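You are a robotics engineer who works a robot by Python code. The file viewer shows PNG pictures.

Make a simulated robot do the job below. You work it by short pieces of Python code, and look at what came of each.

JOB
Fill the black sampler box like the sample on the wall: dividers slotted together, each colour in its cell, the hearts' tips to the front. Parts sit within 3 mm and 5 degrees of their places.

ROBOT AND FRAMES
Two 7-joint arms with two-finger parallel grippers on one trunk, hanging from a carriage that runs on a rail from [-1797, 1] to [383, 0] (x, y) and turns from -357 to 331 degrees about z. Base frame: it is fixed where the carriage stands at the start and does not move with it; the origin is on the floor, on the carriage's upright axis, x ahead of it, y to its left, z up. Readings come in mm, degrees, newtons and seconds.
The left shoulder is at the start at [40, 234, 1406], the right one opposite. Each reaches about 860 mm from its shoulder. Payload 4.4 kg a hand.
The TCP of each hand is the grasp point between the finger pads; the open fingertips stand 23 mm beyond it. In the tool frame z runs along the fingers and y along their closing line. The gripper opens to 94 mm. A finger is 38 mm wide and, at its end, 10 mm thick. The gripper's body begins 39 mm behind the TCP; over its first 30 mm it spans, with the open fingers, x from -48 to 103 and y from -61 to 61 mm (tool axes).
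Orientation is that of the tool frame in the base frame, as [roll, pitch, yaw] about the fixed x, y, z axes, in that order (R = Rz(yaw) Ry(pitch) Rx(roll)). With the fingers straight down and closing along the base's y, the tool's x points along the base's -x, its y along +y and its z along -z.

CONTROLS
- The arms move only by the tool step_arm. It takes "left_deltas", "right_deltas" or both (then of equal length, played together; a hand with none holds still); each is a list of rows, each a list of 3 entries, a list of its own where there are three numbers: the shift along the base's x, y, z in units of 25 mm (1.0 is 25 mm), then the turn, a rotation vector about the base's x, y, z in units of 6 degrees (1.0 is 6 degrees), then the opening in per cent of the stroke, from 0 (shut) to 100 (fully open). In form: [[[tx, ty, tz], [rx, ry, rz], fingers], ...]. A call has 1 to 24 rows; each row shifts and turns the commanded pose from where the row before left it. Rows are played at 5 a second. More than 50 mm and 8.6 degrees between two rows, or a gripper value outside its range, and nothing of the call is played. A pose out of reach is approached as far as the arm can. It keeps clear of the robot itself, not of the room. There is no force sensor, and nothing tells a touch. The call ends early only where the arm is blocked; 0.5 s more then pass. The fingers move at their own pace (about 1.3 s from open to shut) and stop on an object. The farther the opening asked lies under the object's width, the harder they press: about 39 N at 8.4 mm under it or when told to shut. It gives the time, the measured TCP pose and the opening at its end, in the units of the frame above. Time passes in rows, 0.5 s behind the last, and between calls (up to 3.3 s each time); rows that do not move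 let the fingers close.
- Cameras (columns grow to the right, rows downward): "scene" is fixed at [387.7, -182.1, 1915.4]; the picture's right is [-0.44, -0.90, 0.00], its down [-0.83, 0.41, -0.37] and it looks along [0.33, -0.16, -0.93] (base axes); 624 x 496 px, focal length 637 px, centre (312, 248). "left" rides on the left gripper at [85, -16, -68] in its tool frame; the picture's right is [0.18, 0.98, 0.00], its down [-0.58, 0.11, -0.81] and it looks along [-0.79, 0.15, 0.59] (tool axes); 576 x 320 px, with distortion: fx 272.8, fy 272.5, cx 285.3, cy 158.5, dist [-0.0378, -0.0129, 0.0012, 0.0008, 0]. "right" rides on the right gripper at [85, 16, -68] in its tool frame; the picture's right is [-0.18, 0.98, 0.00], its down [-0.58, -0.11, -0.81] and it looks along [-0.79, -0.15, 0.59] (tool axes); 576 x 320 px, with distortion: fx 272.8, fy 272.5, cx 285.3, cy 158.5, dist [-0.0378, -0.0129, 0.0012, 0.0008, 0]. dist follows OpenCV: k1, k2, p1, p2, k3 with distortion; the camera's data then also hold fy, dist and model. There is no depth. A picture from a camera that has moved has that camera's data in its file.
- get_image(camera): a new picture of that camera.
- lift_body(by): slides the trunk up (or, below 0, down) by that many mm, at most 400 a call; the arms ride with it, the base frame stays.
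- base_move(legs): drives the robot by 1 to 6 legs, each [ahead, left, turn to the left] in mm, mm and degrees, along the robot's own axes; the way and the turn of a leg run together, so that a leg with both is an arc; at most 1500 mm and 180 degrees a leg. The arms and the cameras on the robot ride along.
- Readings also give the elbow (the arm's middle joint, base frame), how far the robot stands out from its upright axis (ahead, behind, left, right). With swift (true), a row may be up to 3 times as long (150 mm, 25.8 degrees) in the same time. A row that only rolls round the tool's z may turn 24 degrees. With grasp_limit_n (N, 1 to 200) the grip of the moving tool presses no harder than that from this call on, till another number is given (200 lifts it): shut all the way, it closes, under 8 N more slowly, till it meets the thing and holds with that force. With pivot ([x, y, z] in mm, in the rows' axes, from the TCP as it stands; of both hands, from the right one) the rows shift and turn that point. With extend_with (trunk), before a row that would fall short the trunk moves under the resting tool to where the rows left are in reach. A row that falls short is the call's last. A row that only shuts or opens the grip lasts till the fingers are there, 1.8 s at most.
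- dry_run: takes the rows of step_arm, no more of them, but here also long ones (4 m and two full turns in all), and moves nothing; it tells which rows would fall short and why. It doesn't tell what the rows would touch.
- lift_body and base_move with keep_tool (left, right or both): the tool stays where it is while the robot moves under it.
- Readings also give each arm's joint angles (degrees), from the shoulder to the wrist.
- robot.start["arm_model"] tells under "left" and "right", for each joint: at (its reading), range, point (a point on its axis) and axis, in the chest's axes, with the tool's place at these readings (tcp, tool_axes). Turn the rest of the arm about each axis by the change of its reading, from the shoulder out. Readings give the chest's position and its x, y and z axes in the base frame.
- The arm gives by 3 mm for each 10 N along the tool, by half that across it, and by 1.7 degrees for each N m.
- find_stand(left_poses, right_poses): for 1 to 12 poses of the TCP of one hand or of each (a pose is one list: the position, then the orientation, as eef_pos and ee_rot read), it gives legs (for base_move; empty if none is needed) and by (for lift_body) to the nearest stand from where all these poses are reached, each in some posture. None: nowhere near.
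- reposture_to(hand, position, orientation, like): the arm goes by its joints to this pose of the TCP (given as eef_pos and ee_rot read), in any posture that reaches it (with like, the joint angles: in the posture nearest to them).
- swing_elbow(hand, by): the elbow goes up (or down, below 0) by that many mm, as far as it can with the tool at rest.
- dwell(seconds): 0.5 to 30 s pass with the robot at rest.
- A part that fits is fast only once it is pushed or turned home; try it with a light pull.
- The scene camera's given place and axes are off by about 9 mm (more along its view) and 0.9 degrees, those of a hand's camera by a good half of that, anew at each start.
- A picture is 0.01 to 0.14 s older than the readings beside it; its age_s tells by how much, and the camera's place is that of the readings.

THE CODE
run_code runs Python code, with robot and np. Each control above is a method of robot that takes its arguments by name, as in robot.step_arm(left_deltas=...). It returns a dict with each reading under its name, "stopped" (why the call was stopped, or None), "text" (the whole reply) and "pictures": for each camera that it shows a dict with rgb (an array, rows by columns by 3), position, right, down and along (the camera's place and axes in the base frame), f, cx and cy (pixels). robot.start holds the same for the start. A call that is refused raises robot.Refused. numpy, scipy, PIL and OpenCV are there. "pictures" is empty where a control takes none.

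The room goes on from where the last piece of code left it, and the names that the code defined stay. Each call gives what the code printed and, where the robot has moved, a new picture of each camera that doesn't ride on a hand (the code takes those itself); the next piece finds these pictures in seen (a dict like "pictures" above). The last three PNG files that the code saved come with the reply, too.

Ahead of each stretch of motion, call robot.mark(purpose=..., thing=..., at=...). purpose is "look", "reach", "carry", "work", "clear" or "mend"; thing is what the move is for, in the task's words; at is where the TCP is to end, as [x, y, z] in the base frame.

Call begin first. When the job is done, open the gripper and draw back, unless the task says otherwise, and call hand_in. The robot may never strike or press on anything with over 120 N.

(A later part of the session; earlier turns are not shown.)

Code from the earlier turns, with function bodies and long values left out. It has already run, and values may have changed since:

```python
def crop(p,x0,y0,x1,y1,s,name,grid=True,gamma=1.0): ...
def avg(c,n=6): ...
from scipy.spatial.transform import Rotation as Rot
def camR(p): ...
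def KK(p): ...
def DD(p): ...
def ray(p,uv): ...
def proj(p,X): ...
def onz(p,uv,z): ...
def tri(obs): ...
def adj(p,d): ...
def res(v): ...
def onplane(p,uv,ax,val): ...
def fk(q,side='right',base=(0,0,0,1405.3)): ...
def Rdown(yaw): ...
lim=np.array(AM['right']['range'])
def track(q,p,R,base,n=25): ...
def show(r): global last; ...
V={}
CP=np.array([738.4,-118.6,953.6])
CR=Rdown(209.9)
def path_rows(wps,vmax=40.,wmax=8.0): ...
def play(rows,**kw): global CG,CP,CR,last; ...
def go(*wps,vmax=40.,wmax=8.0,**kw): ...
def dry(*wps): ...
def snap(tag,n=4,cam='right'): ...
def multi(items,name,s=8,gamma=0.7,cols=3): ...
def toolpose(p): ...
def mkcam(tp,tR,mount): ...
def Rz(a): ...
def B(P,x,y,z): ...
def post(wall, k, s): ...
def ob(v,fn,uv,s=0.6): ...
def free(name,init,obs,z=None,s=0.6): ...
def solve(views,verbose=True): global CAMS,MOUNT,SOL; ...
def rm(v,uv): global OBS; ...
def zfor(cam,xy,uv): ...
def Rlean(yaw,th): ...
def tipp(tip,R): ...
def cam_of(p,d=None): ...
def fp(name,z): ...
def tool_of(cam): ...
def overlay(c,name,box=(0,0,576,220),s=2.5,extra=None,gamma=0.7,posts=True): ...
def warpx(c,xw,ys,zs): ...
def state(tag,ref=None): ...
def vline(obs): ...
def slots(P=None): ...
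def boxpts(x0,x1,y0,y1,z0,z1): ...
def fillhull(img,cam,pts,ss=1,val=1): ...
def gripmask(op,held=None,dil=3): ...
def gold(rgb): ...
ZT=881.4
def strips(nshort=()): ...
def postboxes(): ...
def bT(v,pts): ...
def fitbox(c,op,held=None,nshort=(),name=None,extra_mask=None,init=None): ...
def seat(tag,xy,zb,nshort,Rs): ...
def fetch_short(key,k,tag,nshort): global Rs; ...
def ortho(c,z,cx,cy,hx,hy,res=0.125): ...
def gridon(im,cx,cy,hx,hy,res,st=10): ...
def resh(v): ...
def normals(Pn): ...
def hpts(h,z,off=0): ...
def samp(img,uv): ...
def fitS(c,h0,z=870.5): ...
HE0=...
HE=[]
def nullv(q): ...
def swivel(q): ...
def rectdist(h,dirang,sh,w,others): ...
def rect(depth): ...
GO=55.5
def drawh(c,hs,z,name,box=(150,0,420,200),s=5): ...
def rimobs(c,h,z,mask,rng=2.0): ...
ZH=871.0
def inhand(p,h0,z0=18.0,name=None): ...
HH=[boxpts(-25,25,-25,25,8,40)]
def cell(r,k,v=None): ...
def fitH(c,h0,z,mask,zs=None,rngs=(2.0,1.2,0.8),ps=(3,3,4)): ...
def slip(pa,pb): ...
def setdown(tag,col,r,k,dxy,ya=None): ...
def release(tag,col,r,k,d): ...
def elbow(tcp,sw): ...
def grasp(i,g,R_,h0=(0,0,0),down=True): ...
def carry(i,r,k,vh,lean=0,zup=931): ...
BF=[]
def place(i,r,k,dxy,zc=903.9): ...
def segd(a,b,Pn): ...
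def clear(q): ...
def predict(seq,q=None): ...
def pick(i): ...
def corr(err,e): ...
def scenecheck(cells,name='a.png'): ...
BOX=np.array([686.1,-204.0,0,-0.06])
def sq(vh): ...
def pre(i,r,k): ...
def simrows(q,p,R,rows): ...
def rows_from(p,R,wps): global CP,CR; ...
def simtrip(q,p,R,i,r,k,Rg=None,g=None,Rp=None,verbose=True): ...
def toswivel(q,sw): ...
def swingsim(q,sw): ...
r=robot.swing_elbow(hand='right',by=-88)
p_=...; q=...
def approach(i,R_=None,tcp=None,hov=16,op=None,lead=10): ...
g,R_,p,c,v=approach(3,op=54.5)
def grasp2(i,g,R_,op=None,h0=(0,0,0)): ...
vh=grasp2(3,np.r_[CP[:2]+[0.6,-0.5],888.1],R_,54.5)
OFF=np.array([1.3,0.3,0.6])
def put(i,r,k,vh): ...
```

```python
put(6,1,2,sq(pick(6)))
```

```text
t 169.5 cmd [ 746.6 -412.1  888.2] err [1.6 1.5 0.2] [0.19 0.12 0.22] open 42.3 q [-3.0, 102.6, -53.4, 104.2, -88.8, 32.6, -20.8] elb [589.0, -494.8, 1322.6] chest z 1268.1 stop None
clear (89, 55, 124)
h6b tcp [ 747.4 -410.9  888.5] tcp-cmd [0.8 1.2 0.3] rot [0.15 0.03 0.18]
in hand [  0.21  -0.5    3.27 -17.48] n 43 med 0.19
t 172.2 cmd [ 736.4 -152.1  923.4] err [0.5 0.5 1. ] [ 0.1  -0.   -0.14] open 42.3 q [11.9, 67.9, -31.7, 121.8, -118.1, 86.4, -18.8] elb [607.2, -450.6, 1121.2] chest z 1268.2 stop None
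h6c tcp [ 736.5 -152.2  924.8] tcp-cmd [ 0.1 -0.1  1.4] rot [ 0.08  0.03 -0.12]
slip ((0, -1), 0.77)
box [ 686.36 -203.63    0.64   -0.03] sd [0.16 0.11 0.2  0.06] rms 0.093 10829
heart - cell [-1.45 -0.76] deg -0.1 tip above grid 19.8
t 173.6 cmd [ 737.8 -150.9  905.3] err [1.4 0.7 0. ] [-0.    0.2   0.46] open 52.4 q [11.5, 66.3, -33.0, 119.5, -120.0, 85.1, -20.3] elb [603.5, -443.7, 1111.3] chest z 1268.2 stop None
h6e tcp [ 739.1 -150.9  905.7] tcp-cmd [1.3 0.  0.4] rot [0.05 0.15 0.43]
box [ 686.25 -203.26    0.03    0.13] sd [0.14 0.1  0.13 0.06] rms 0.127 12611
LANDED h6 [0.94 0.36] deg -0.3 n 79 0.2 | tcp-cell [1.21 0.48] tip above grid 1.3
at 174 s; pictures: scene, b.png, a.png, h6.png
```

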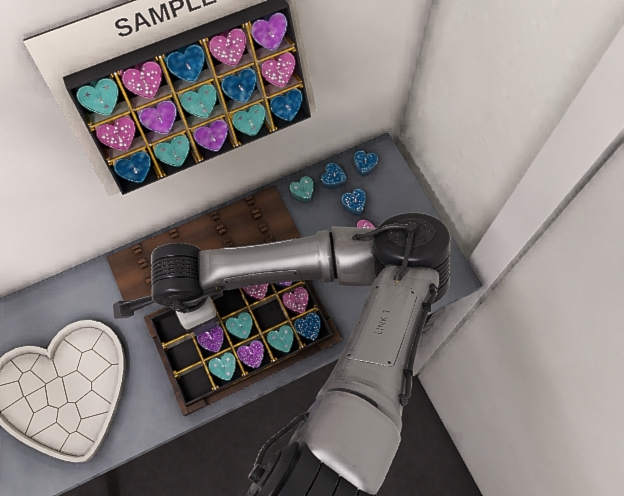

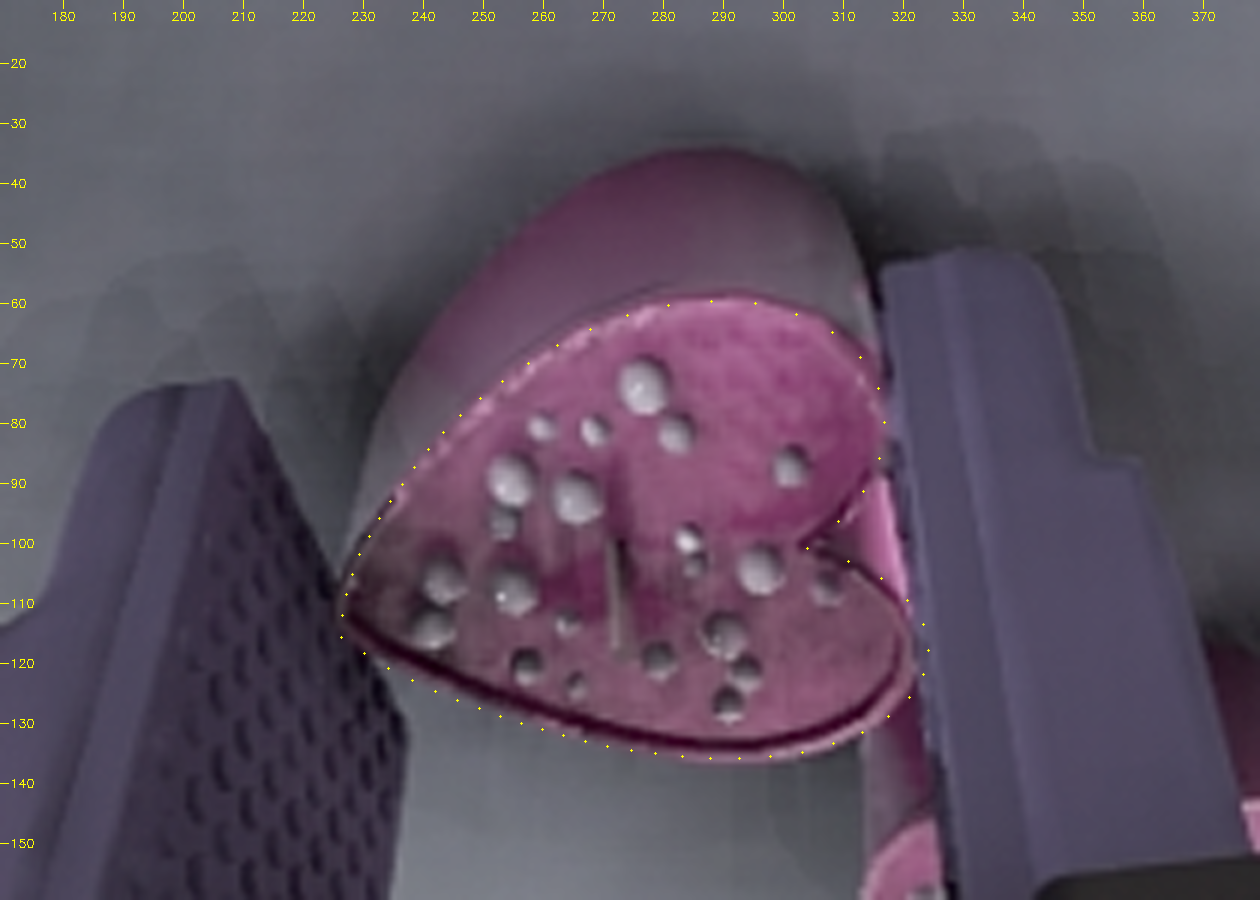

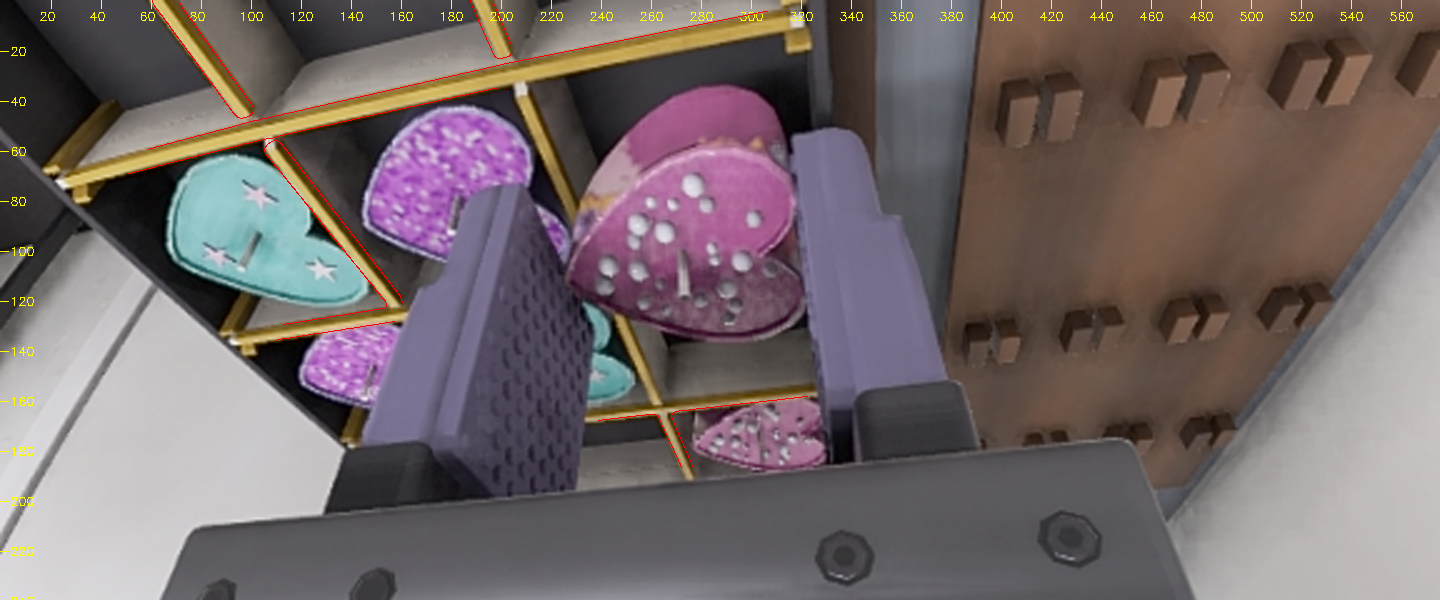

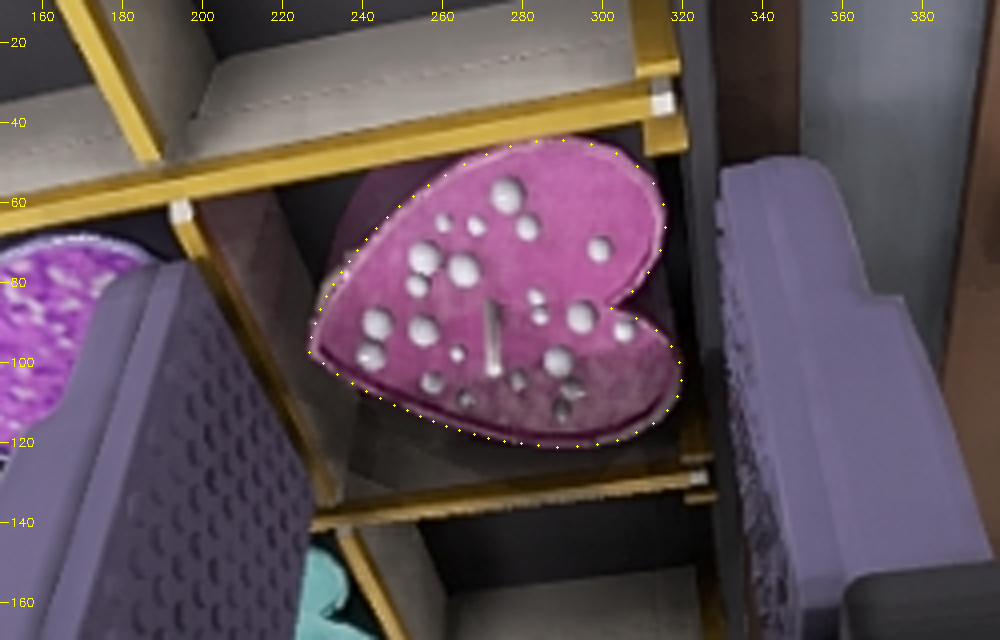

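```python
q=np.array(last['right_joint angles'],float)
q1,p1,R1,w,m=simtrip(q,CP.copy(),CR,7,0,1); q2,p2,R2,w2,m2=simtrip(q1,p1,R1,4,0,4)
if w.min()>10: put(7,0,1,sq(pick(7)))
```

```text
h7 [  -1.  104.  -61.   97.  -72.   29. -121.] -150 [ 65  53 124] 0.0 | cell [   9.   55.  -31.  127. -128.   97.  -13.] -68 [ 63  54 131] 0.0
  h4 [-10.  98. -43.  83. -68.  39. -77.] -140 [37 53 71] 0.0 | cell [ -35.  102.  -14.  128. -117.   46.   -9.] -131 [33 59 71] 0.0
t 178.3 cmd [ 746.9 -476.4  888.2] err [ 2.5  1.  -0.2] [-0.01  0.14  0.25] open 42.3 q [0.4, 104.1, -62.2, 96.4, -72.2, 28.9, -121.3] elb [581.7, -495.6, 1329.8] chest z 1266.5 stop None
clear (100, 52, 131)
h7b tcp [ 748.1 -476.   888.7] tcp-cmd [1.2 0.4 0.5] rot [0.01 0.15 0.24]
in hand [  0.1   -0.42  -0.22 -17.72] n 51 med 0.26
t 181.6 cmd [ 684.7 -100.4  923.4] err [ 0.7 -0.8  0.3] [-0.1  -0.    0.36] open 42.3 q [11.7, 57.4, -31.6, 129.0, -125.3, 97.4, -11.1] elb [598.4, -411.4, 1060.2] chest z 1266.6 stop None
h7c tcp [ 685.  -101.   923.6] tcp-cmd [ 0.2 -0.6  0.2] rot [-0.02 -0.    0.34]
slip ((0, 0), 0.8)
box [ 686.25 -203.4     1.     -0.03] sd [0.24 0.42 0.38 0.13] rms 0.086 2379
heart - cell [-1.15 -1.51] deg 0.3 tip above grid 18.2
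t 183.2 cmd [685.8 -98.6 906.1] err [ 1.6 -1.1  0.6] [ 0.2  -0.    0.06] open 52.2 q [10.9, 56.6, -32.7, 127.0, -127.2, 95.6, -12.2] elb [597.0, -411.5, 1055.4] chest z 1266.5 stop None
h7e tcp [686.5 -99.6 906.5] tcp-cmd [ 0.7 -1.   0.5] rot [ 0.14 -0.04  0.08]
box [ 685.65 -202.32    0.38   -0.24] sd [0.19 0.41 0.28 0.12] rms 0.094 3306
LANDED h7 [ 0.58 -0.28] deg -0.1 n 96 0.18 | tcp-cell [ 0.44 -0.77] tip above grid 1.8
at 183 s; pictures: scene, b.png, a.png, h7.png
```

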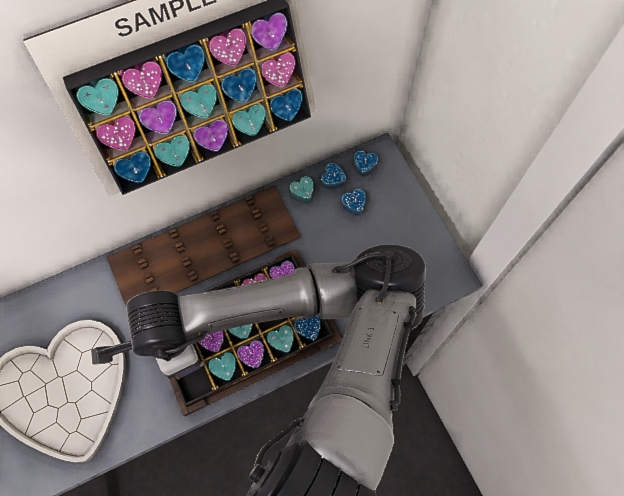

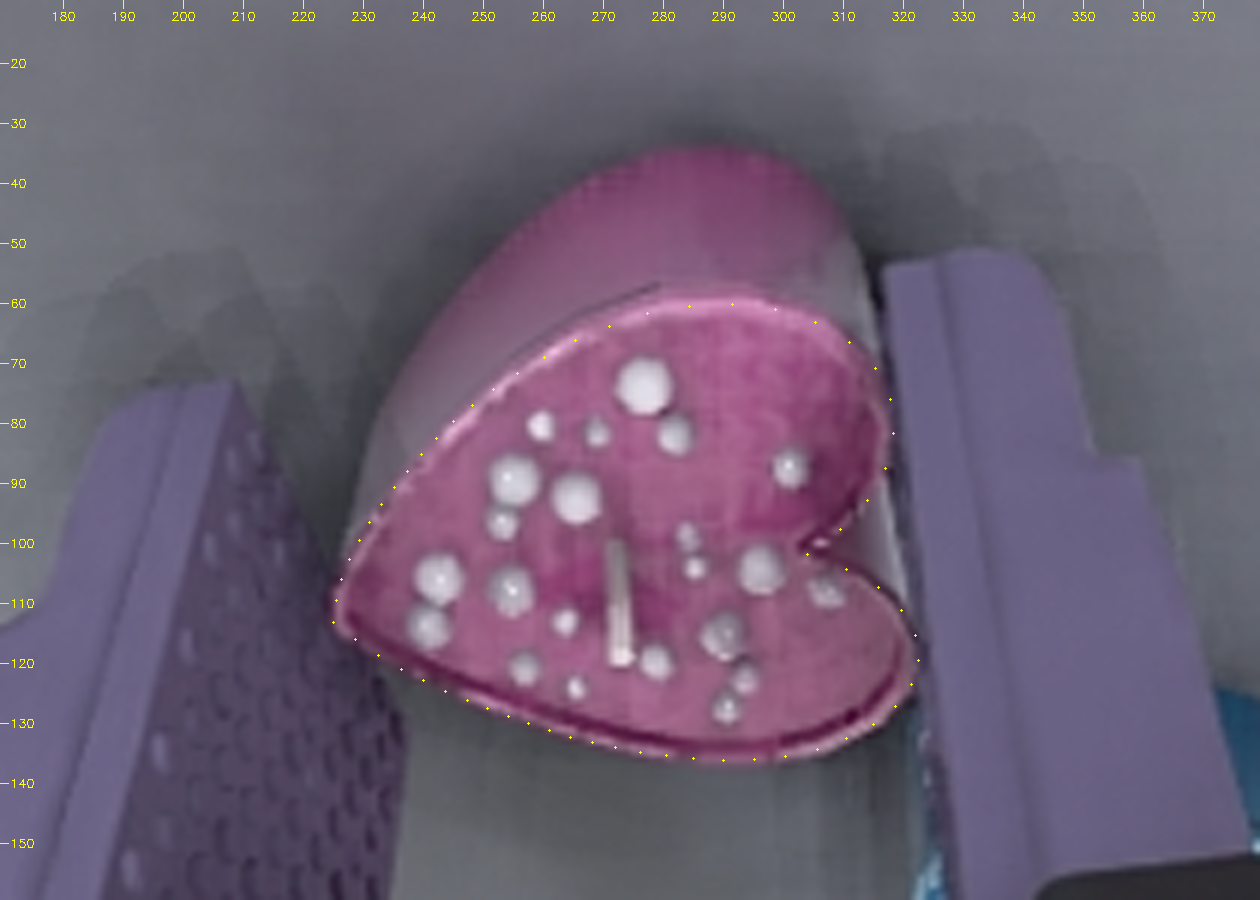

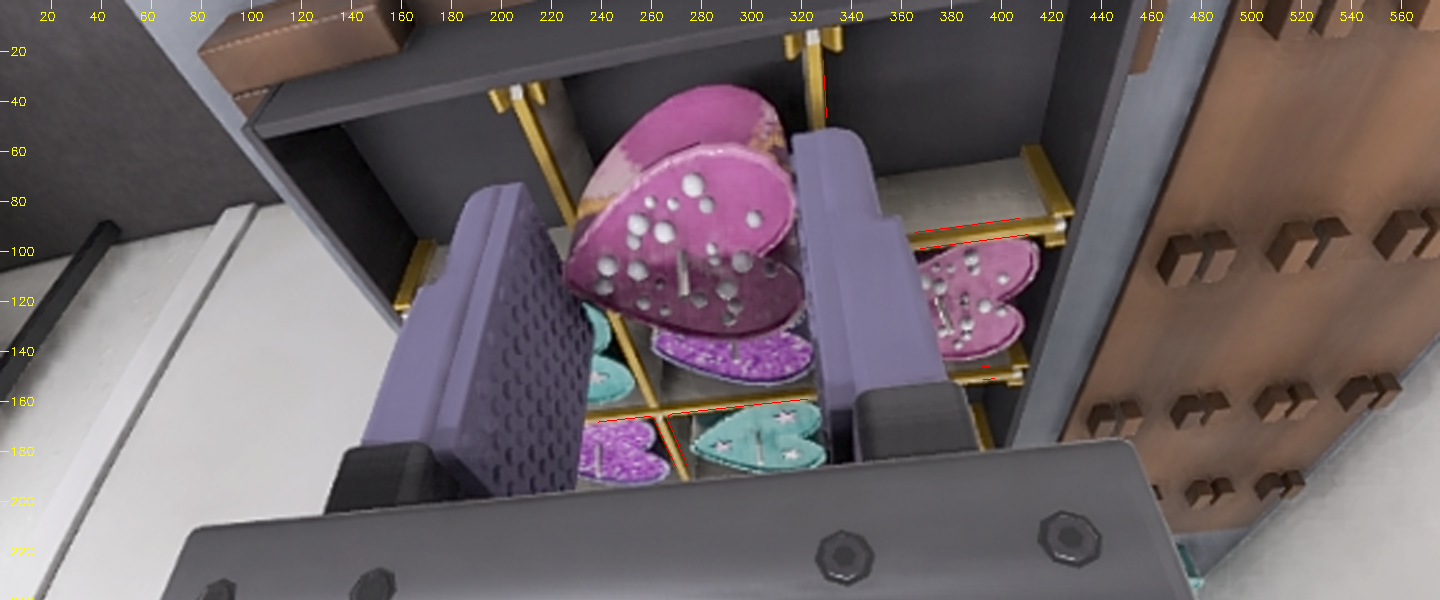

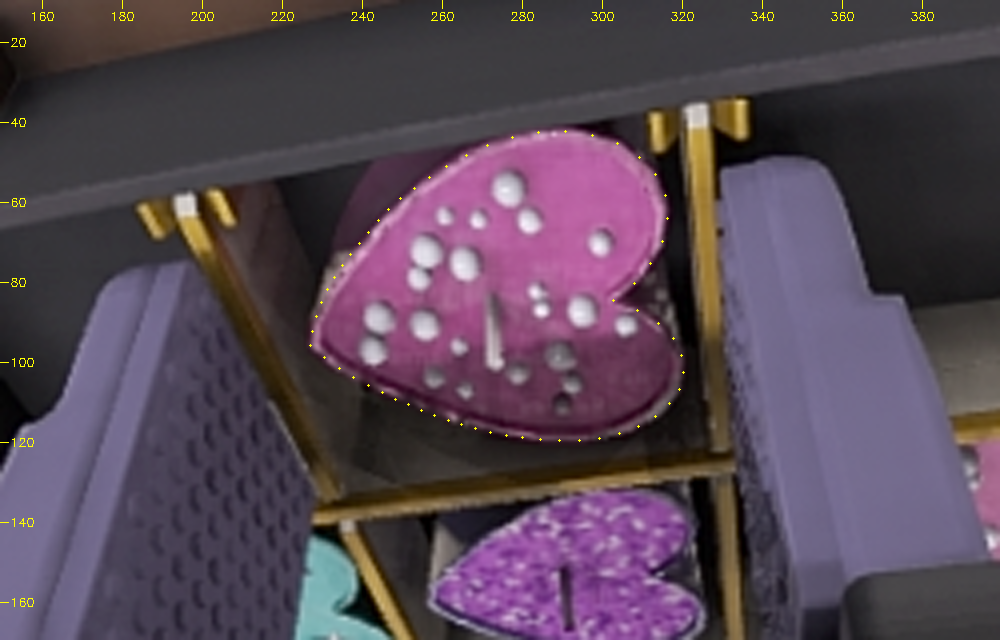

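```python
P2=hpts(np.zeros(3),0)[:,:2]
def supp(th):
    n=np.array([np.cos(np.radians(th)),np.sin(np.radians(th))]); t=np.array([-n[1],n[0]])
    a=P2@n; i,j=a.argmax(),a.argmin()
    return a[i]-a[j],(a[i]+a[j])/2,P2[i]@t,P2[j]@t
for th in range(0,181,6): print(th,np.round(supp(th),2))
print(len(P2),P2.min(0),P2.max(0))
print(HH)
```

```text
0 [42.84 -0.   11.02  0.  ]
6 [43.81  0.6  10.11  2.24]
12 [44.4   1.25  9.07  4.45]
18 [44.64  1.95  6.57  6.62]
24 [44.5   2.68  5.34  8.71]
30 [44.14  3.34  4.05  7.27]
36 [43.7   3.86  2.71  6.98]
42 [43.24  4.23  0.01  4.72]
48 [42.85  4.4  -1.36  0.9 ]
54 [42.79  4.24 -2.71 -2.75]
60 [42.82  3.89 -4.04 -4.75]
66 [42.88  3.36 -5.31 -7.01]
72 [43.09  2.65 -6.53 -8.51]
78 [43.31  1.81 -7.68 -8.93]
84 [43.45  0.91 -8.76 -9.35]
90 [43.5   0.   -8.43 -8.43]
96 [43.45 -0.91 -9.35 -8.76]
102 [43.31 -1.81 -8.93 -7.68]
108 [43.09 -2.65 -8.51 -6.53]
114 [42.88 -3.36 -7.01 -5.31]
120 [42.82 -3.89 -4.75 -4.04]
126 [42.79 -4.24 -2.75 -2.71]
132 [42.85 -4.4   0.9  -1.36]
138 [43.24 -4.23  4.72  0.01]
144 [43.7  -3.86  6.98  2.71]
150 [44.14 -3.34  7.27  4.05]
156 [44.5  -2.68  8.71  5.34]
162 [44.64 -1.95  6.62  6.57]
168 [44.4  -1.25  4.45  9.07]
174 [43.81 -0.6   2.24 10.11]
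180 [ 42.84   0.    -0.   -11.02]
120 [-21.42 -21.75] [21.42 21.75]
[array([[-25., -25.,   8.],
       [-25., -25.,  40.],
       [-25.,  25.,   8.],
       [-25.,  25.,  40.],
       [ 25., -25.,   8.],
       [ 25., -25.,  40.],
       [ 25.,  25.,   8.],
       [ 25.,  25.,  40.]])]
at 183 s; pictures: none, as the robot has not moved
```

```python
def sidegrip(i,th,sh):
    h=HE[i]; cd=h[2]+th; n=np.array([np.cos(np.radians(cd)),np.sin(np.radians(cd))]); t=np.array([-n[1],n[0]])
    w,mid,s1,s2=supp(th); g=np.r_[h[:2]+n*mid+t*sh,888.8]; return g,cd+90
SG={0:sidegrip(0,88,6),1:sidegrip(1,52,7),2:sidegrip(2,127,7),4:(np.r_[HE[4][:2],888.8],90+HE[4][2])}
for i,(g,ya) in SG.items():
    R_=Rdown(ya); B=np.array([[x,y,-45] for x,y in [(-48,20),(-48,-20),(24,48),(-24,48),(24,-48),(-24,-48),(103,40),(103,-10)]])@R_.T+g
    print(i,g.round(1),round(ya,1),'body xmax',B[:,0].max().round(1),'ymin',B[:,1].min().round(1))
def fingerwick(i,r,k,op=52.5):
    g,ya=SG[i]; h=HE[i]; d=Rz(-h[2])[:2,:2]@(g[:2]-h[:2]); t=cell(r,k)+d; R2=Rz(ya-h[2])[:2,:2]; out=[]
    for dr in(-1,0,1):
        for dk in(-1,0,1):
            if (dr or dk) and -1<=r+dr<=1 and 1<=k+dk<=5:
                q=(cell(r+dr,k+dk)-t)@R2; out.append(np.hypot(max(abs(q[0])-19,0),max(abs(q[1])-op/2-11,0)))
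    return round(min(out),1)
import itertools
q0=np.array(last['right_joint angles'],float)
for order in ([(4,-1,1),(0,1,1),(1,1,3),(2,0,4)],[(4,0,4),(0,1,1),(1,1,3),(2,-1,1)],[(4,1,3),(0,1,1),(1,-1,1),(2,0,4)],[(0,1,1),(1,1,3),(2,-1,1),(4,0,4)],[(0,1,1),(4,1,3),(1,-1,1),(2,0,4)]):
    print(order); q,p,R=q0,CP.copy(),CR
    for i,r,k in order:
        g,ya=SG[i]; q,p,R,w,m=simtrip(q,p,R,i,r,k,Rg=Rdown(ya),g=g,Rp=Rdown(ya-HE[i][2])); print('     wick',fingerwick(i,r,k))
print(lim)
```

```text
0 [ 870.1 -412.   888.8] 182.2 body xmax 918.9 ymin -460.9
1 [ 868.8 -472.4  888.8] 183.8 body xmax 918.0 ymin -521.9
2 [ 869.2 -543.8  888.8] 179.3 body xmax 917.4 ymin -592.1
4 [ 812.1 -485.9  888.8] 86.6 body xmax 861.5 ymin -535.0
[(4, -1, 1), (0, 1, 1), (1, 1, 3), (2, 0, 4)]
  h4 [ -8.  98. -45.  83. -69.  40. -76.] -140 [37 53 71] 0.0 | cell [ -66.  138.   17.  135. -131.   40.   42.] -142 [31 57 71] 35.6
     wick 14.5
  h0 [ -66.  132.  -24.   80. -164.  -26.  -39.] 174 [-37 231  -5] 14.6 | cell [ -64.  147.   -4.  119. -135.    7.  -32.] -168 [-42 235   0] 48.5
     wick 14.8
  h1 [ -66.  129.  -29.   72. -155.  -32.  -52.] 170 [-41 211 -14] 41.1 | cell [ -59.  144.  -12.  120. -129.    9.  -20.] -172 [-34 213  -2] 5.6
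     wick 5.8
  h2 [ -66.  119.  -23.   60. -164.  -39.  -44.] 178 [-17 159 -20] 61.0 | cell [ -56.  138.  -20.  128. -164.   14.  -68.] -176 [  1 164  -8] 24.7
     wick 5.2
[(4, 0, 4), (0, 1, 1), (1, 1, 3), (2, -1, 1)]
  h4 [ -8.  98. -45.  83. -69.  40. -76.] -140 [37 53 71] 0.0 | cell [ -27.   98.  -19.  128. -117.   50.  -12.] -126 [33 57 71] 0.0
     wick 14.5
  h0 [ -61.  102.   12.   80.  -70.   44. -164.] -136 [ 8 67  7] 0.0 | cell [ -66.  133.   20.  119. -105.   36.  -78.] -139 [ 1 56  5] 19.9
     wick 14.8
  h1 [ -66.   95.   22.   72.  -70.   49. -172.] -130 [12 64 13] 4.4 | cell [ -66.  106.   24.  120. -109.   50.  -63.] -124 [13 35 12] 2.2
     wick 5.8
  h2 [ -66.   97.   19.   58.  -52.   49. -172.] -135 [26 28 -7] 50.6 | cell [ -66.  138.   17.  135. -131.   40.  -85.] -142 [21 19 17] 35.7
     wick 5.2
[(4, 1, 3), (0, 1, 1), (1, -1, 1), (2, 0, 4)]
  h4 [ -8.  98. -45.  83. -69.  40. -76.] -140 [37 53 71] 0.0 | cell [ -61.  110.   16.  120. -108.   45.   -9.] -130 [25 57 71] 0.0
     wick 14.5
  h0 [ -61.  102.   12.   80.  -70.   44. -164.] -136 [ 6 65  7] 0.0 | cell [ -66.  133.   20.  119. -105.   36.  -78.] -139 [ 1 56  5] 19.9
     wick 14.8
  h1 [ -66.   95.   22.   72.  -70.   49. -172.] -130 [12 64 13] 4.4 | cell [ -66.  138.   17.  135. -131.   40.  -10.] -141 [14 28 12] 36.0
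     wick 21.3
  h2 [ -66.  119.  -23.   60. -164.  -39.  -44.] 178 [-11 159 -20] 61.0 | cell [ -56.  138.  -20.  128. -164.   14.  -68.] -176 [  1 164  -8] 24.7
     wick 5.2
[(0, 1, 1), (1, 1, 3), (2, -1, 1), (4, 0, 4)]
  h0 [   1.   83.  -29.   80.  -93.   62. -160.] -108 [15 54  6] 0.0 | cell [  18.   57.  -36.  118. -124.   93. -105.] -71 [ 5 55  5] 0.0
     wick 14.8
  h1 [  -3.   86.  -30.   72.  -83.   58. -172.] -116 [20 54 13] 0.0 | cell [  -1.   74.  -24.  120. -117.   77.  -76.] -91 [12 54 13] 0.0
     wick 5.8
  h2 [  -2.   85.  -31.   59.  -76.   59. -172.] -119 [26 53 18] 0.0 | cell [   8.   58.  -37.  135. -130.   95. -131.] -71 [21 53 18] 0.0
     wick 5.2
  h4 [-11.  98. -43.  83. -68.  39. -77.] -141 [40 52 71] 0.0 | cell [ -37.  104.  -13.  128. -117.   43.   -7.] -134 [33 60 72] 0.0
     wick 14.5
[(0, 1, 1), (4, 1, 3), (1, -1, 1), (2, 0, 4)]
  h0 [   1.   83.  -29.   80.  -93.   62. -160.] -108 [15 54  6] 0.0 | cell [  18.   57.  -36.  118. -124.   93. -105.] -71 [ 5 55  5] 0.0
     wick 14.8
  h4 [-10.  98. -44.  83. -68.  40. -77.] -140 [34 55 71] 0.0 | cell [ -60.  112.   13.  120. -108.   43.   -8.] -132 [25 59 71] 0.0
     wick 14.5
  h1 [ -15.   83.  -13.   72.  -88.   61. -172.] -110 [16 52 13] 0.0 | cell [ -66.  138.   17.  135. -131.   40.  -10.] -142 [11 53 13] 35.5
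     wick 21.3
  h2 [ -66.  119.  -23.   60. -164.  -39.  -44.] 178 [-11 159 -20] 61.0 | cell [ -56.  138.  -20.  128. -164.   14.  -68.] -176 [  1 164  -8] 24.7
     wick 5.2
[[ -66.  170.]
 [ -23.  147.]
 [-147.  147.]
 [   2.  144.]
 [-164.  164.]
 [-115.  115.]
 [-172.  172.]]
at 183 s; pictures: none, as the robot has not moved
```

```python
def sidegrip2(i,th,sh,lean):
    h=HE[i]; cd=h[2]+th; n=np.array([np.cos(np.radians(cd)),np.sin(np.radians(cd))]); t=np.array([-n[1],n[0]])
    w,mid,s1,s2=supp(th); R_=Rot.from_rotvec(-np.radians(lean)*np.r_[n,0]).as_matrix()@Rdown(cd+90)
    s=sh-(s1+s2)/2+18*np.sin(np.radians(lean))*0
    g=np.r_[h[:2]+n*mid+t*sh,888.8-s*np.sin(np.radians(lean))]
    return g,R_
g0,Rg0=sidegrip2(0,88,5,2.0); print(g0,Rg0[:,2])
g,R_,p,c,v=approach(0,Rg0,g0)
```

```text
[ 871.14 -411.98  888.31] [ 0.03  0.   -1.  ]
sim [  -1.   87.  -30.   83.  -90.   58. -159.] [19 54 11] 0.0
t 186.7 cmd [ 869.8 -412.3  903.7] err [2.  0.1 0.4] [0.3  0.11 0.3 ] open 52.2 q [0.4, 86.9, -30.8, 82.4, -89.6, 57.6, -159.2] elb [594.4, -493.8, 1230.9] chest z 1266.6 stop None
h0a tcp [ 871.1 -412.1  904.2] tcp-cmd [1.3 0.1 0.5] rot [0.29 0.15 0.17]
seen-model [ 0.64 -0.72  0.38] 63 0.33 clear (29, 56, 11)
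at 187 s; pictures: scene, a.png
```

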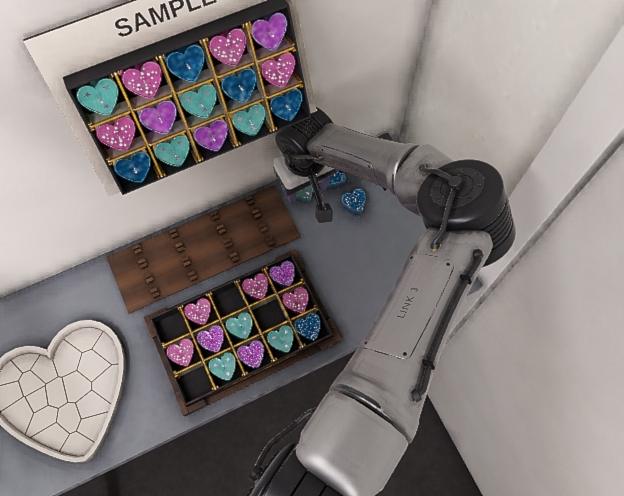

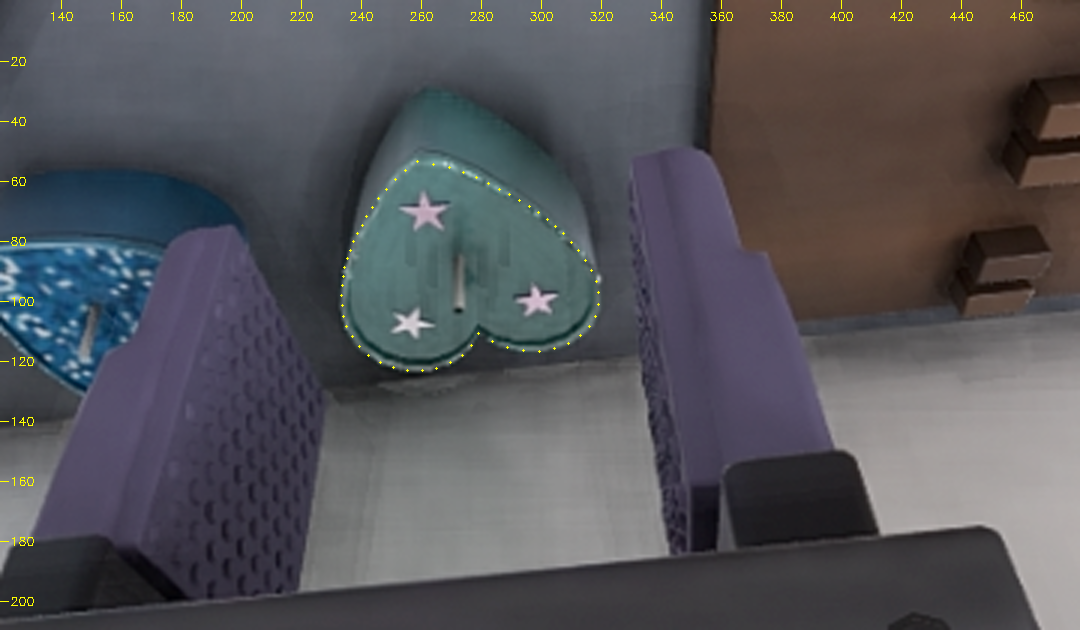

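```python
def grasp3(i,g,R_,h0,down=True):
    if down: go((g,R_,GO,3),(g,R_,0,1))
    p,c=state(f'h{i}b'); v,n,e=fitH(c,h0,ZH,gripmask(p['open'],dil=1))
    d=c['tR'].T@(np.r_[v[:2],ZH]-c['tp']); ax=c['tR'].T@np.array([np.cos(np.radians(v[2])),np.sin(np.radians(v[2])),0])
    print('heart',v.round(2),'moved',(v[:3]-h0[:3]).round(2),'n',n,round(e,2),'in tool',d.round(2),'axis deg',np.degrees(np.arctan2(ax[1],ax[0])).round(2),'open',p['open'])
    drawh(c,[v[:3]],[ZH],'b.png',(170,10,380,160),6)
    assert 40<p['open']<46.5,'opening'
    return dict(d=d,ax=ax,R=R_,c=c,v=v)
g=g+[0.2,-0.5,0]
IH=grasp3(0,g,R_,v[:3])
```

```text
t 189.1 cmd [ 870.  -412.8  887.7] err [1.1 0.7 1.9] [0.2  0.11 0.1 ] open 42.3 q [1.0, 84.6, -30.9, 80.7, -91.4, 57.8, -159.7] elb [598.0, -493.1, 1212.2] chest z 1266.5 stop None
h0b tcp [ 871.  -412.8  889.2] tcp-cmd [0.9 0.  1.5] rot [0.19 0.13 0.15]
heart [ 876.61 -413.27    4.53  871.  ] moved [-0.18 -0.46 -0.06] n 51 0.23 in tool [-5.   -0.8  18.37] axis deg 177.83 open 42.3
at 189 s; pictures: scene, b.png
```

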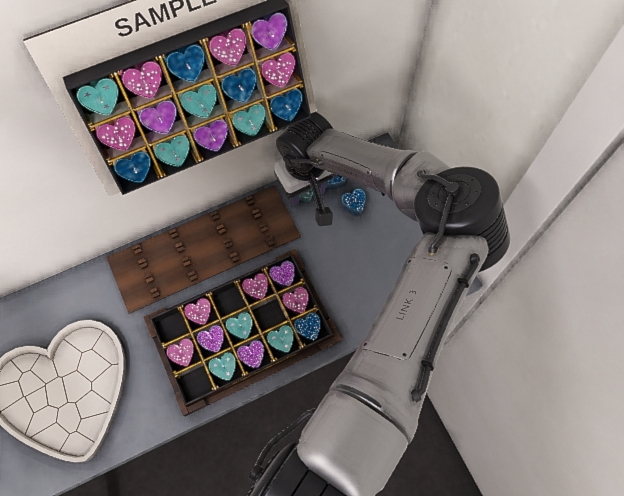

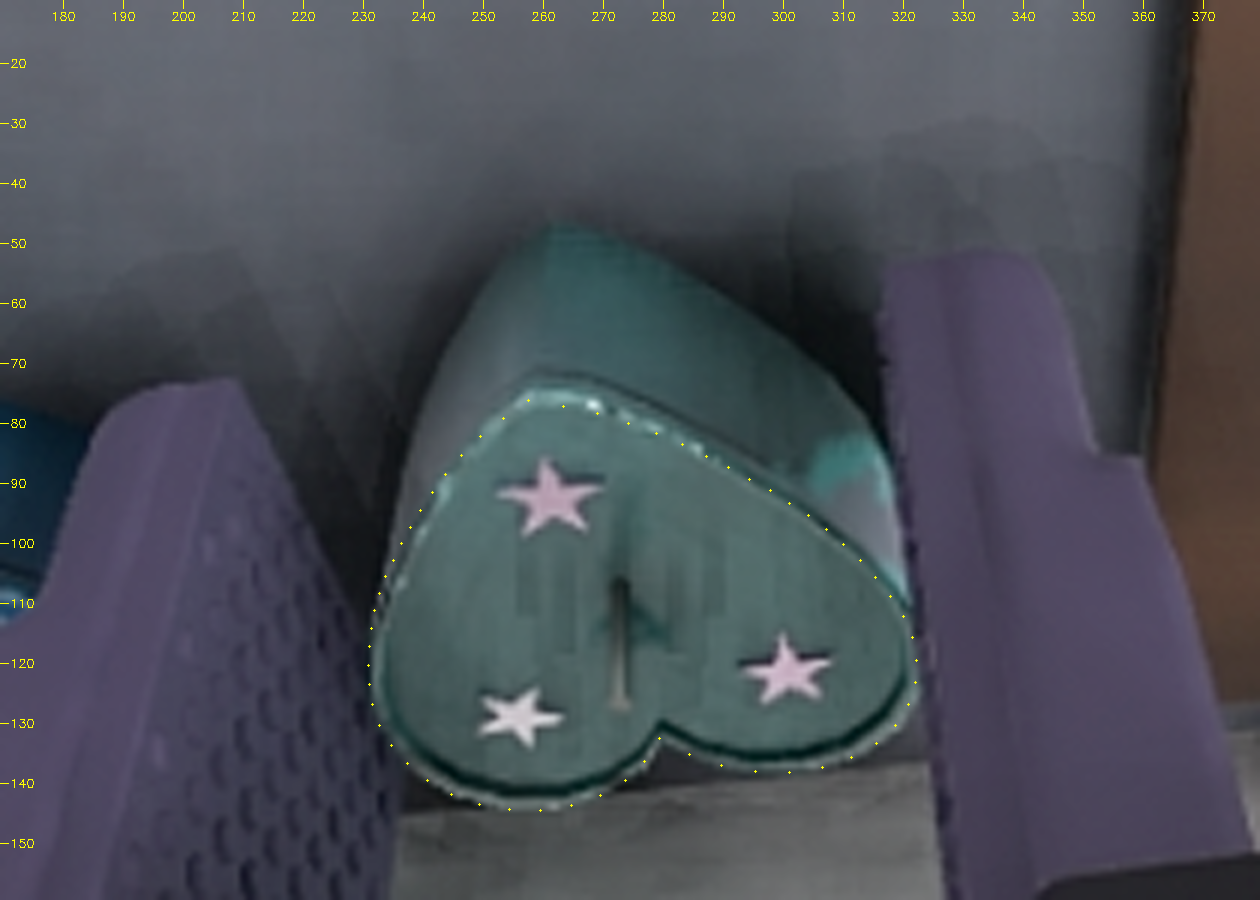

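```python
def carry3(i,r,k,IH,zup=931):
    tag=f'h{i}'; a=IH['R']@IH['ax']; Rp=Rz(BOX[3]-np.degrees(np.arctan2(a[1],a[0])))@IH['R']
    t=cell(r,k)-(Rp@IH['d'])[:2]; hv=np.r_[t,924]-OFF
    p0=CP.copy(); R0_=CR.copy(); d=hv[:2]-p0[:2]; u=d/np.linalg.norm(d)
    p1=p0+[-2,0,14]; p2=p0+[-14,0,32]+np.r_[u*3,0]; 
    rows,_,_,_=path_rows(((p1,R0_,0,1),(p2,R0_,0,1),(np.r_[p2[:2]+[-22,0]+u*14,zup],R0_,0,1),(np.r_[hv[:2]-u*10,932],Rp,0),(hv,Rp,0,2)))
    tx=robot.dry_run(right_deltas=rows[:24])['text']
    q1,_,_,w,m=simrows(np.array(last['right_joint angles'],float),CP.copy(),CR,rows); print('sim',q1.round(0),w,round(m,1),len(rows))
    if 'every row' not in tx or w.min()<5: print(tx); raise RuntimeError('reach')
    robot.mark(purpose='carry',thing=HE0[i][0]+' heart',at=[float(t[0]),float(t[1]),907])
    play(rows)
    return look3(i,r,k,IH)
def look3(i,r,k,IH):
    tag=f'h{i}'
    p,c=state(tag+'c'); sl=slip(V[tag+'b'],p); print('slip',sl)
    d=IH['d']; v=fitbox(c,p['open'],[boxpts(d[0]-25,d[0]+25,d[1]-25,d[1]+25,8,40)],(1,2,3,4),name='a.png')
    hc=c['tp']+c['tR']@d; a=c['tR']@IH['ax']; ang=np.degrees(np.arctan2(a[1],a[0]))-v[3]
    low=min((c['tp']+c['tR']@np.array([x,y,23]))[2] for x in(-18.5,18.5) for y in(-30,30))
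    err=hc[:2]-cell(r,k,v); print('heart - cell',err.round(2),'deg',round(ang,1),'tip above grid',round(low-ZT-v[2],1))
    BF.append(v)
    return err,ang,sl,(c['tp']-CP)
IH['d'][1]=-0.3
res=carry3(0,1,1,IH)
```

```text
sim [  17.   58.  -34.  122. -125.   95. -103.] [15 54 13] 0.0 13
t 192.2 cmd [ 731.  -100.4  923.4] err [1.8 1.4 0.6] [-0.3   0.11  0.22] open 42.3 q [17.2, 57.5, -33.2, 122.2, -124.7, 96.1, -103.6] elb [617.0, -403.9, 1066.9] chest z 1265.5 stop None
h0c tcp [732.3 -99.3 923.8] tcp-cmd [1.3 1.  0.4] rot [-0.31  0.13  0.2 ]
slip ((0, 0), 0.8)
box [ 686.22 -203.17   -0.58   -0.14] sd [0.11 0.15 0.16 0.06] rms 0.089 13609
heart - cell [-0.36 -0.11] deg 0.3 tip above grid 19.2
at 192 s; pictures: scene, a.png
```

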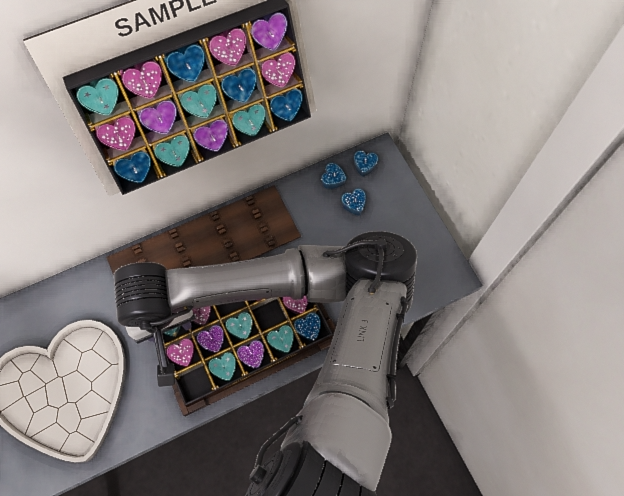

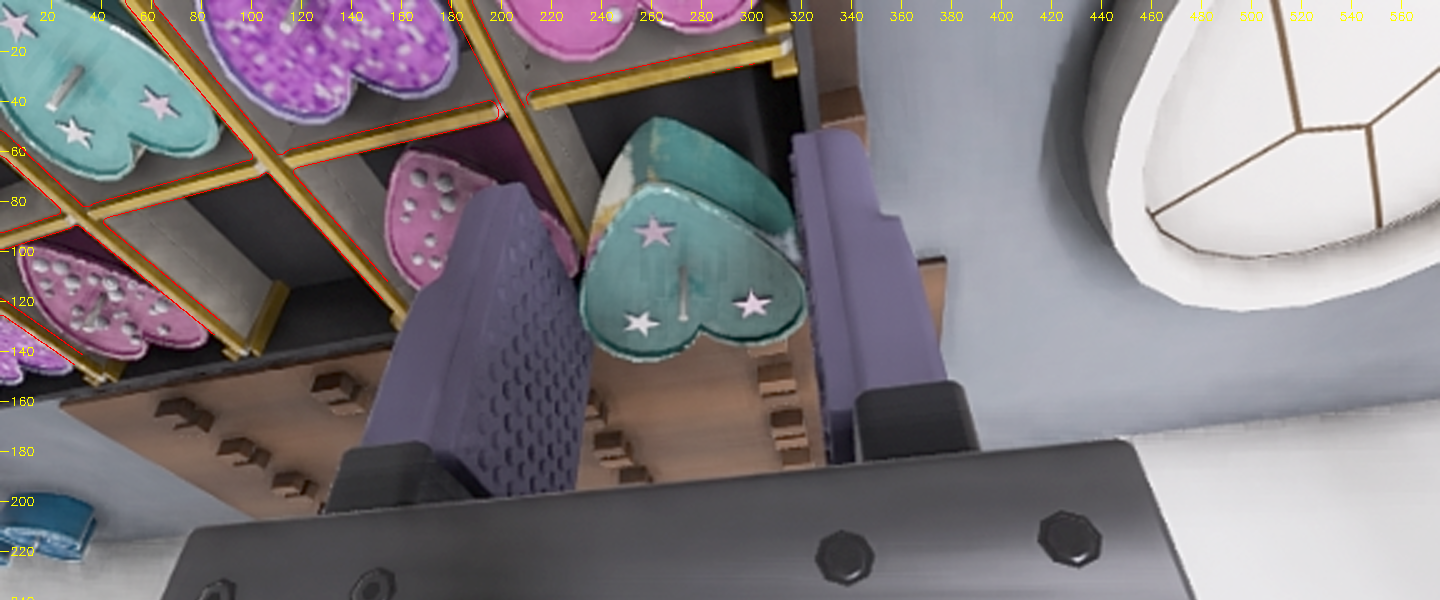

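```python
def place3(i,r,k,IH,res):
    err,ang,sl,e=res; v=BF[-1]; ez=0.5*(e[2]-v[2])+0.5*OFF[2]
    low=min((CR@np.array([x,y,23]))[2] for x in(-18.5,18.5) for y in(-30,30))
    place(i,r,k,-(err+0.3*(OFF[:2]-e[:2])),ZT-low+1.5-ez)
place3(0,1,1,IH,res)
```

```text
t 193.6 cmd [ 731.4 -100.   905.8] err [ 1.7  0.9 -0.3] [-0.3   0.11  0.22] open 52.3 q [16.2, 56.8, -34.4, 120.4, -126.6, 94.0, -104.4] elb [610.5, -405.0, 1061.2] chest z 1265.5 stop None
h0e tcp [732.6 -99.  906.4] tcp-cmd [1.2 1.  0.6] rot [-0.31  0.12  0.19]
box [ 685.88 -203.33    0.55    0.1 ] sd [0.1  0.12 0.12 0.08] rms 0.107 12874
LANDED h0 [ 0.2  -0.05] deg -1.4 n 90 0.19 | tcp-cell [-4.85  0.72] tip above grid 1.4
at 194 s; pictures: scene, h0.png
```

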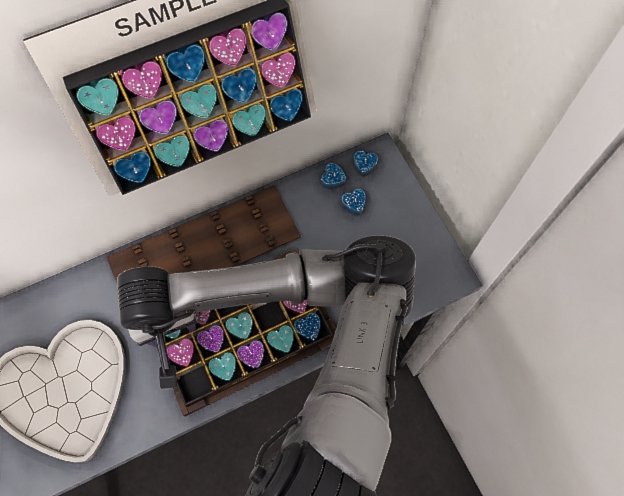

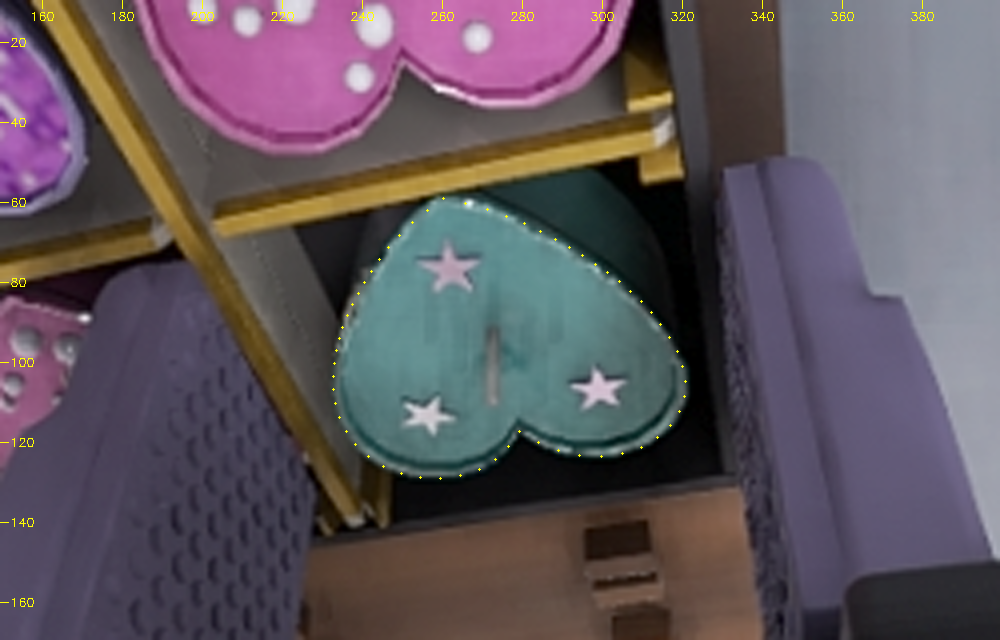

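```python
q0=np.array(last['right_joint angles'],float)
for (t1,t2) in ((52,126),(48,120),(48,116)):
    print(t1,t2); q,p,R=q0,CP.copy(),CR
    for i,r,k,th in ((1,1,3,t1),(2,-1,1,t2)):
        g_,Rg=sidegrip2(i,th,7,0); SG[i]=(g_,HE[i][2]+th+90)
        q,p,R,w,m=simtrip(q,p,R,i,r,k,Rg=Rg,g=g_,Rp=Rz(-HE[i][2])@Rg); print('     wick',fingerwick(i,r,k),g_.round(1))
    q,p,R,w,m=simtrip(q,p,R,4,0,4)
```

```text
52 126
  h1 [  -5.   86.  -27.   72.  -84.   58. -172.] -115 [20 54 13] 0.0 | cell [  -3.   73.  -21.  120. -117.   79.  -77.] -89 [11 54 13] 0.0
     wick 5.8 [ 868.8 -472.4  888.8]
  h2 [  -5.   84.  -28.   59.  -77.   59. -172.] -118 [26 53 18] 0.0 | cell [   6.   57.  -34.  135. -131.   97. -132.] -69 [21 53 18] 0.0
     wick 4.5 [ 869.1 -543.7  888.8]
  h4 [ -40.   66.   29.   83. -107.   75.  -75.] -89 [40 20 70] 0.0 | cell [ -38.   66.   13.  128. -122.   82.  -31.] -87 [33 22 69] 0.0
48 120
  h1 [  -5.   85.  -27.   72.  -84.   58. -169.] -115 [20 54 13] 0.0 | cell [  -3.   73.  -20.  120. -117.   79.  -73.] -89 [11 54 13] 0.0
     wick 8.6 [ 869.1 -471.8  888.8]
  h2 [  -5.   84.  -28.   59.  -77.   59. -172.] -118 [26 53 19] 0.0 | cell [ -66.  138.   17.  135. -131.   40.  -77.] -142 [21 53 18] 35.5
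     wick 3.6 [ 868.8 -542.6  888.8]
  h4 [-24. 101. -34.  83. -61.  36. -80.] -147 [41 67 73] 8.4 | cell [-63. 147. -25. 128. -35. -17. -64.] 170 [33 73 74] 19.5
48 116
  h1 [  -5.   85.  -27.   72.  -84.   58. -169.] -115 [20 54 13] 0.0 | cell [  -3.   73.  -20.  120. -117.   79.  -73.] -89 [11 54 13] 0.0
     wick 8.6 [ 869.1 -471.8  888.8]
  h2 [  -5.   85.  -29.   59.  -77.   59. -172.] -118 [26 54 19] 0.0 | cell [ -66.  138.   17.  135. -131.   40.  -73.] -142 [20 53 19] 35.4
     wick 5.7 [ 868.6 -541.7  888.8]
  h4 [-24. 101. -34.  83. -61.  35. -80.] -147 [41 68 73] 8.3 | cell [-63. 147. -25. 128. -35. -17. -64.] 170 [33 73 74] 19.4
at 194 s; pictures: none, as the robot has not moved
```

```python
GR={1:sidegrip2(1,48,7,0),2:sidegrip2(2,126,7,0),4:(np.r_[HE[4][:2],888.8],Rdown(90+HE[4][2]))}
out=[]
for od in itertools.permutations((1,2,4)):
    for cs in itertools.permutations(((1,3),(-1,1),(0,4))):
        q,p,R=q0,CP.copy(),CR; W=np.array([999]*3); M=0; js=[]
        for i,(r,k) in zip(od,cs):
            g_,Rg=GR[i]; q,p,R,w,m=simtrip(q,p,R,i,r,k,Rg=Rg,g=g_,Rp=Rz(-HE[i][2])@Rg,verbose=False); W=np.minimum(W,w); M=max(M,m); js.append(round(q[0]))
        out.append((od,cs,W,round(M,1),js))
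for o in sorted(out,key=lambda o:(o[3]>1,-min(o[4][:2])))[:16]: print(o)
```

```text
((2, 1, 4), ((1, 3), (-1, 1), (0, 4)), array([14, 53, 13]), np.float64(0.0), [2, 5, -40])
((2, 4, 1), ((1, 3), (-1, 1), (0, 4)), array([14, 50, 13]), np.float64(0.0), [2, 3, -26])
((1, 2, 4), ((-1, 1), (1, 3), (0, 4)), array([14, 52, 13]), np.float64(0.0), [4, 1, -30])
((1, 2, 4), ((1, 3), (-1, 1), (0, 4)), array([11, 20, 13]), np.float64(0.0), [-3, 6, -38])
((2, 1, 4), ((-1, 1), (1, 3), (0, 4)), array([10, 19, 13]), np.float64(0.0), [7, -6, -40])
((2, 1, 4), ((0, 4), (1, 3), (-1, 1)), array([12, 52, 13]), np.float64(0.0), [-7, 2, 4])
((2, 1, 4), ((0, 4), (-1, 1), (1, 3)), array([14, 53, 13]), np.float64(0.0), [-7, 7, -61])
((2, 4, 1), ((0, 4), (1, 3), (-1, 1)), array([14, 51, 13]), np.float64(0.0), [-7, 0, 5])
((2, 4, 1), ((0, 4), (-1, 1), (1, 3)), array([12, 51, 13]), np.float64(0.0), [-7, 7, 1])
((1, 2, 4), ((-1, 1), (0, 4), (1, 3)), array([14, 52, 13]), np.float64(0.0), [4, -8, -1])
((1, 2, 4), ((1, 3), (0, 4), (-1, 1)), array([11, 52, 13]), np.float64(0.0), [-3, -9, 6])
((1, 2, 4), ((0, 4), (1, 3), (-1, 1)), array([14, 50, 13]), np.float64(0.0), [-19, 2, 3])
((1, 2, 4), ((0, 4), (-1, 1), (1, 3)), array([14, 51, 13]), np.float64(0.0), [-19, 8, -58])
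((2, 1, 4), ((-1, 1), (0, 4), (1, 3)), array([14, 53, 13]), np.float64(0.0), [7, -26, -58])
((1, 4, 2), ((1, 3), (0, 4), (-1, 1)), array([11, 53, 13]), np.float64(0.0), [-3, -38, 6])
((4, 2, 1), ((0, 4), (1, 3), (-1, 1)), array([14, 53, 13]), np.float64(0.0), [-39, 0, 3])
at 194 s; pictures: none, as the robot has not moved
```

```python
g1,Rg1=sidegrip2(1,49,7,0)
g,R_,p,c,v=approach(1,Rg1,g1)
```

```text
sim [  -7.   89.  -28.   74.  -81.   57. -169.] [22 54 14] 0.0
t 196.6 cmd [ 867.7 -472.3  904.2] err [ 1.9 -0.6  0.1] [-0.    0.2   0.01] open 52.3 q [-6.9, 88.4, -27.2, 73.6, -80.9, 57.1, -169.7] elb [591.0, -494.9, 1241.8] chest z 1268.0 stop None
h1a tcp [ 868.9 -472.5  904.4] tcp-cmd [ 1.2 -0.2  0.2] rot [-0.01  0.21  0.04]
seen-model [ 0.22 -0.33  0.65] 81 0.19 clear (50, 54, 14)
at 197 s; pictures: scene, a.png
```

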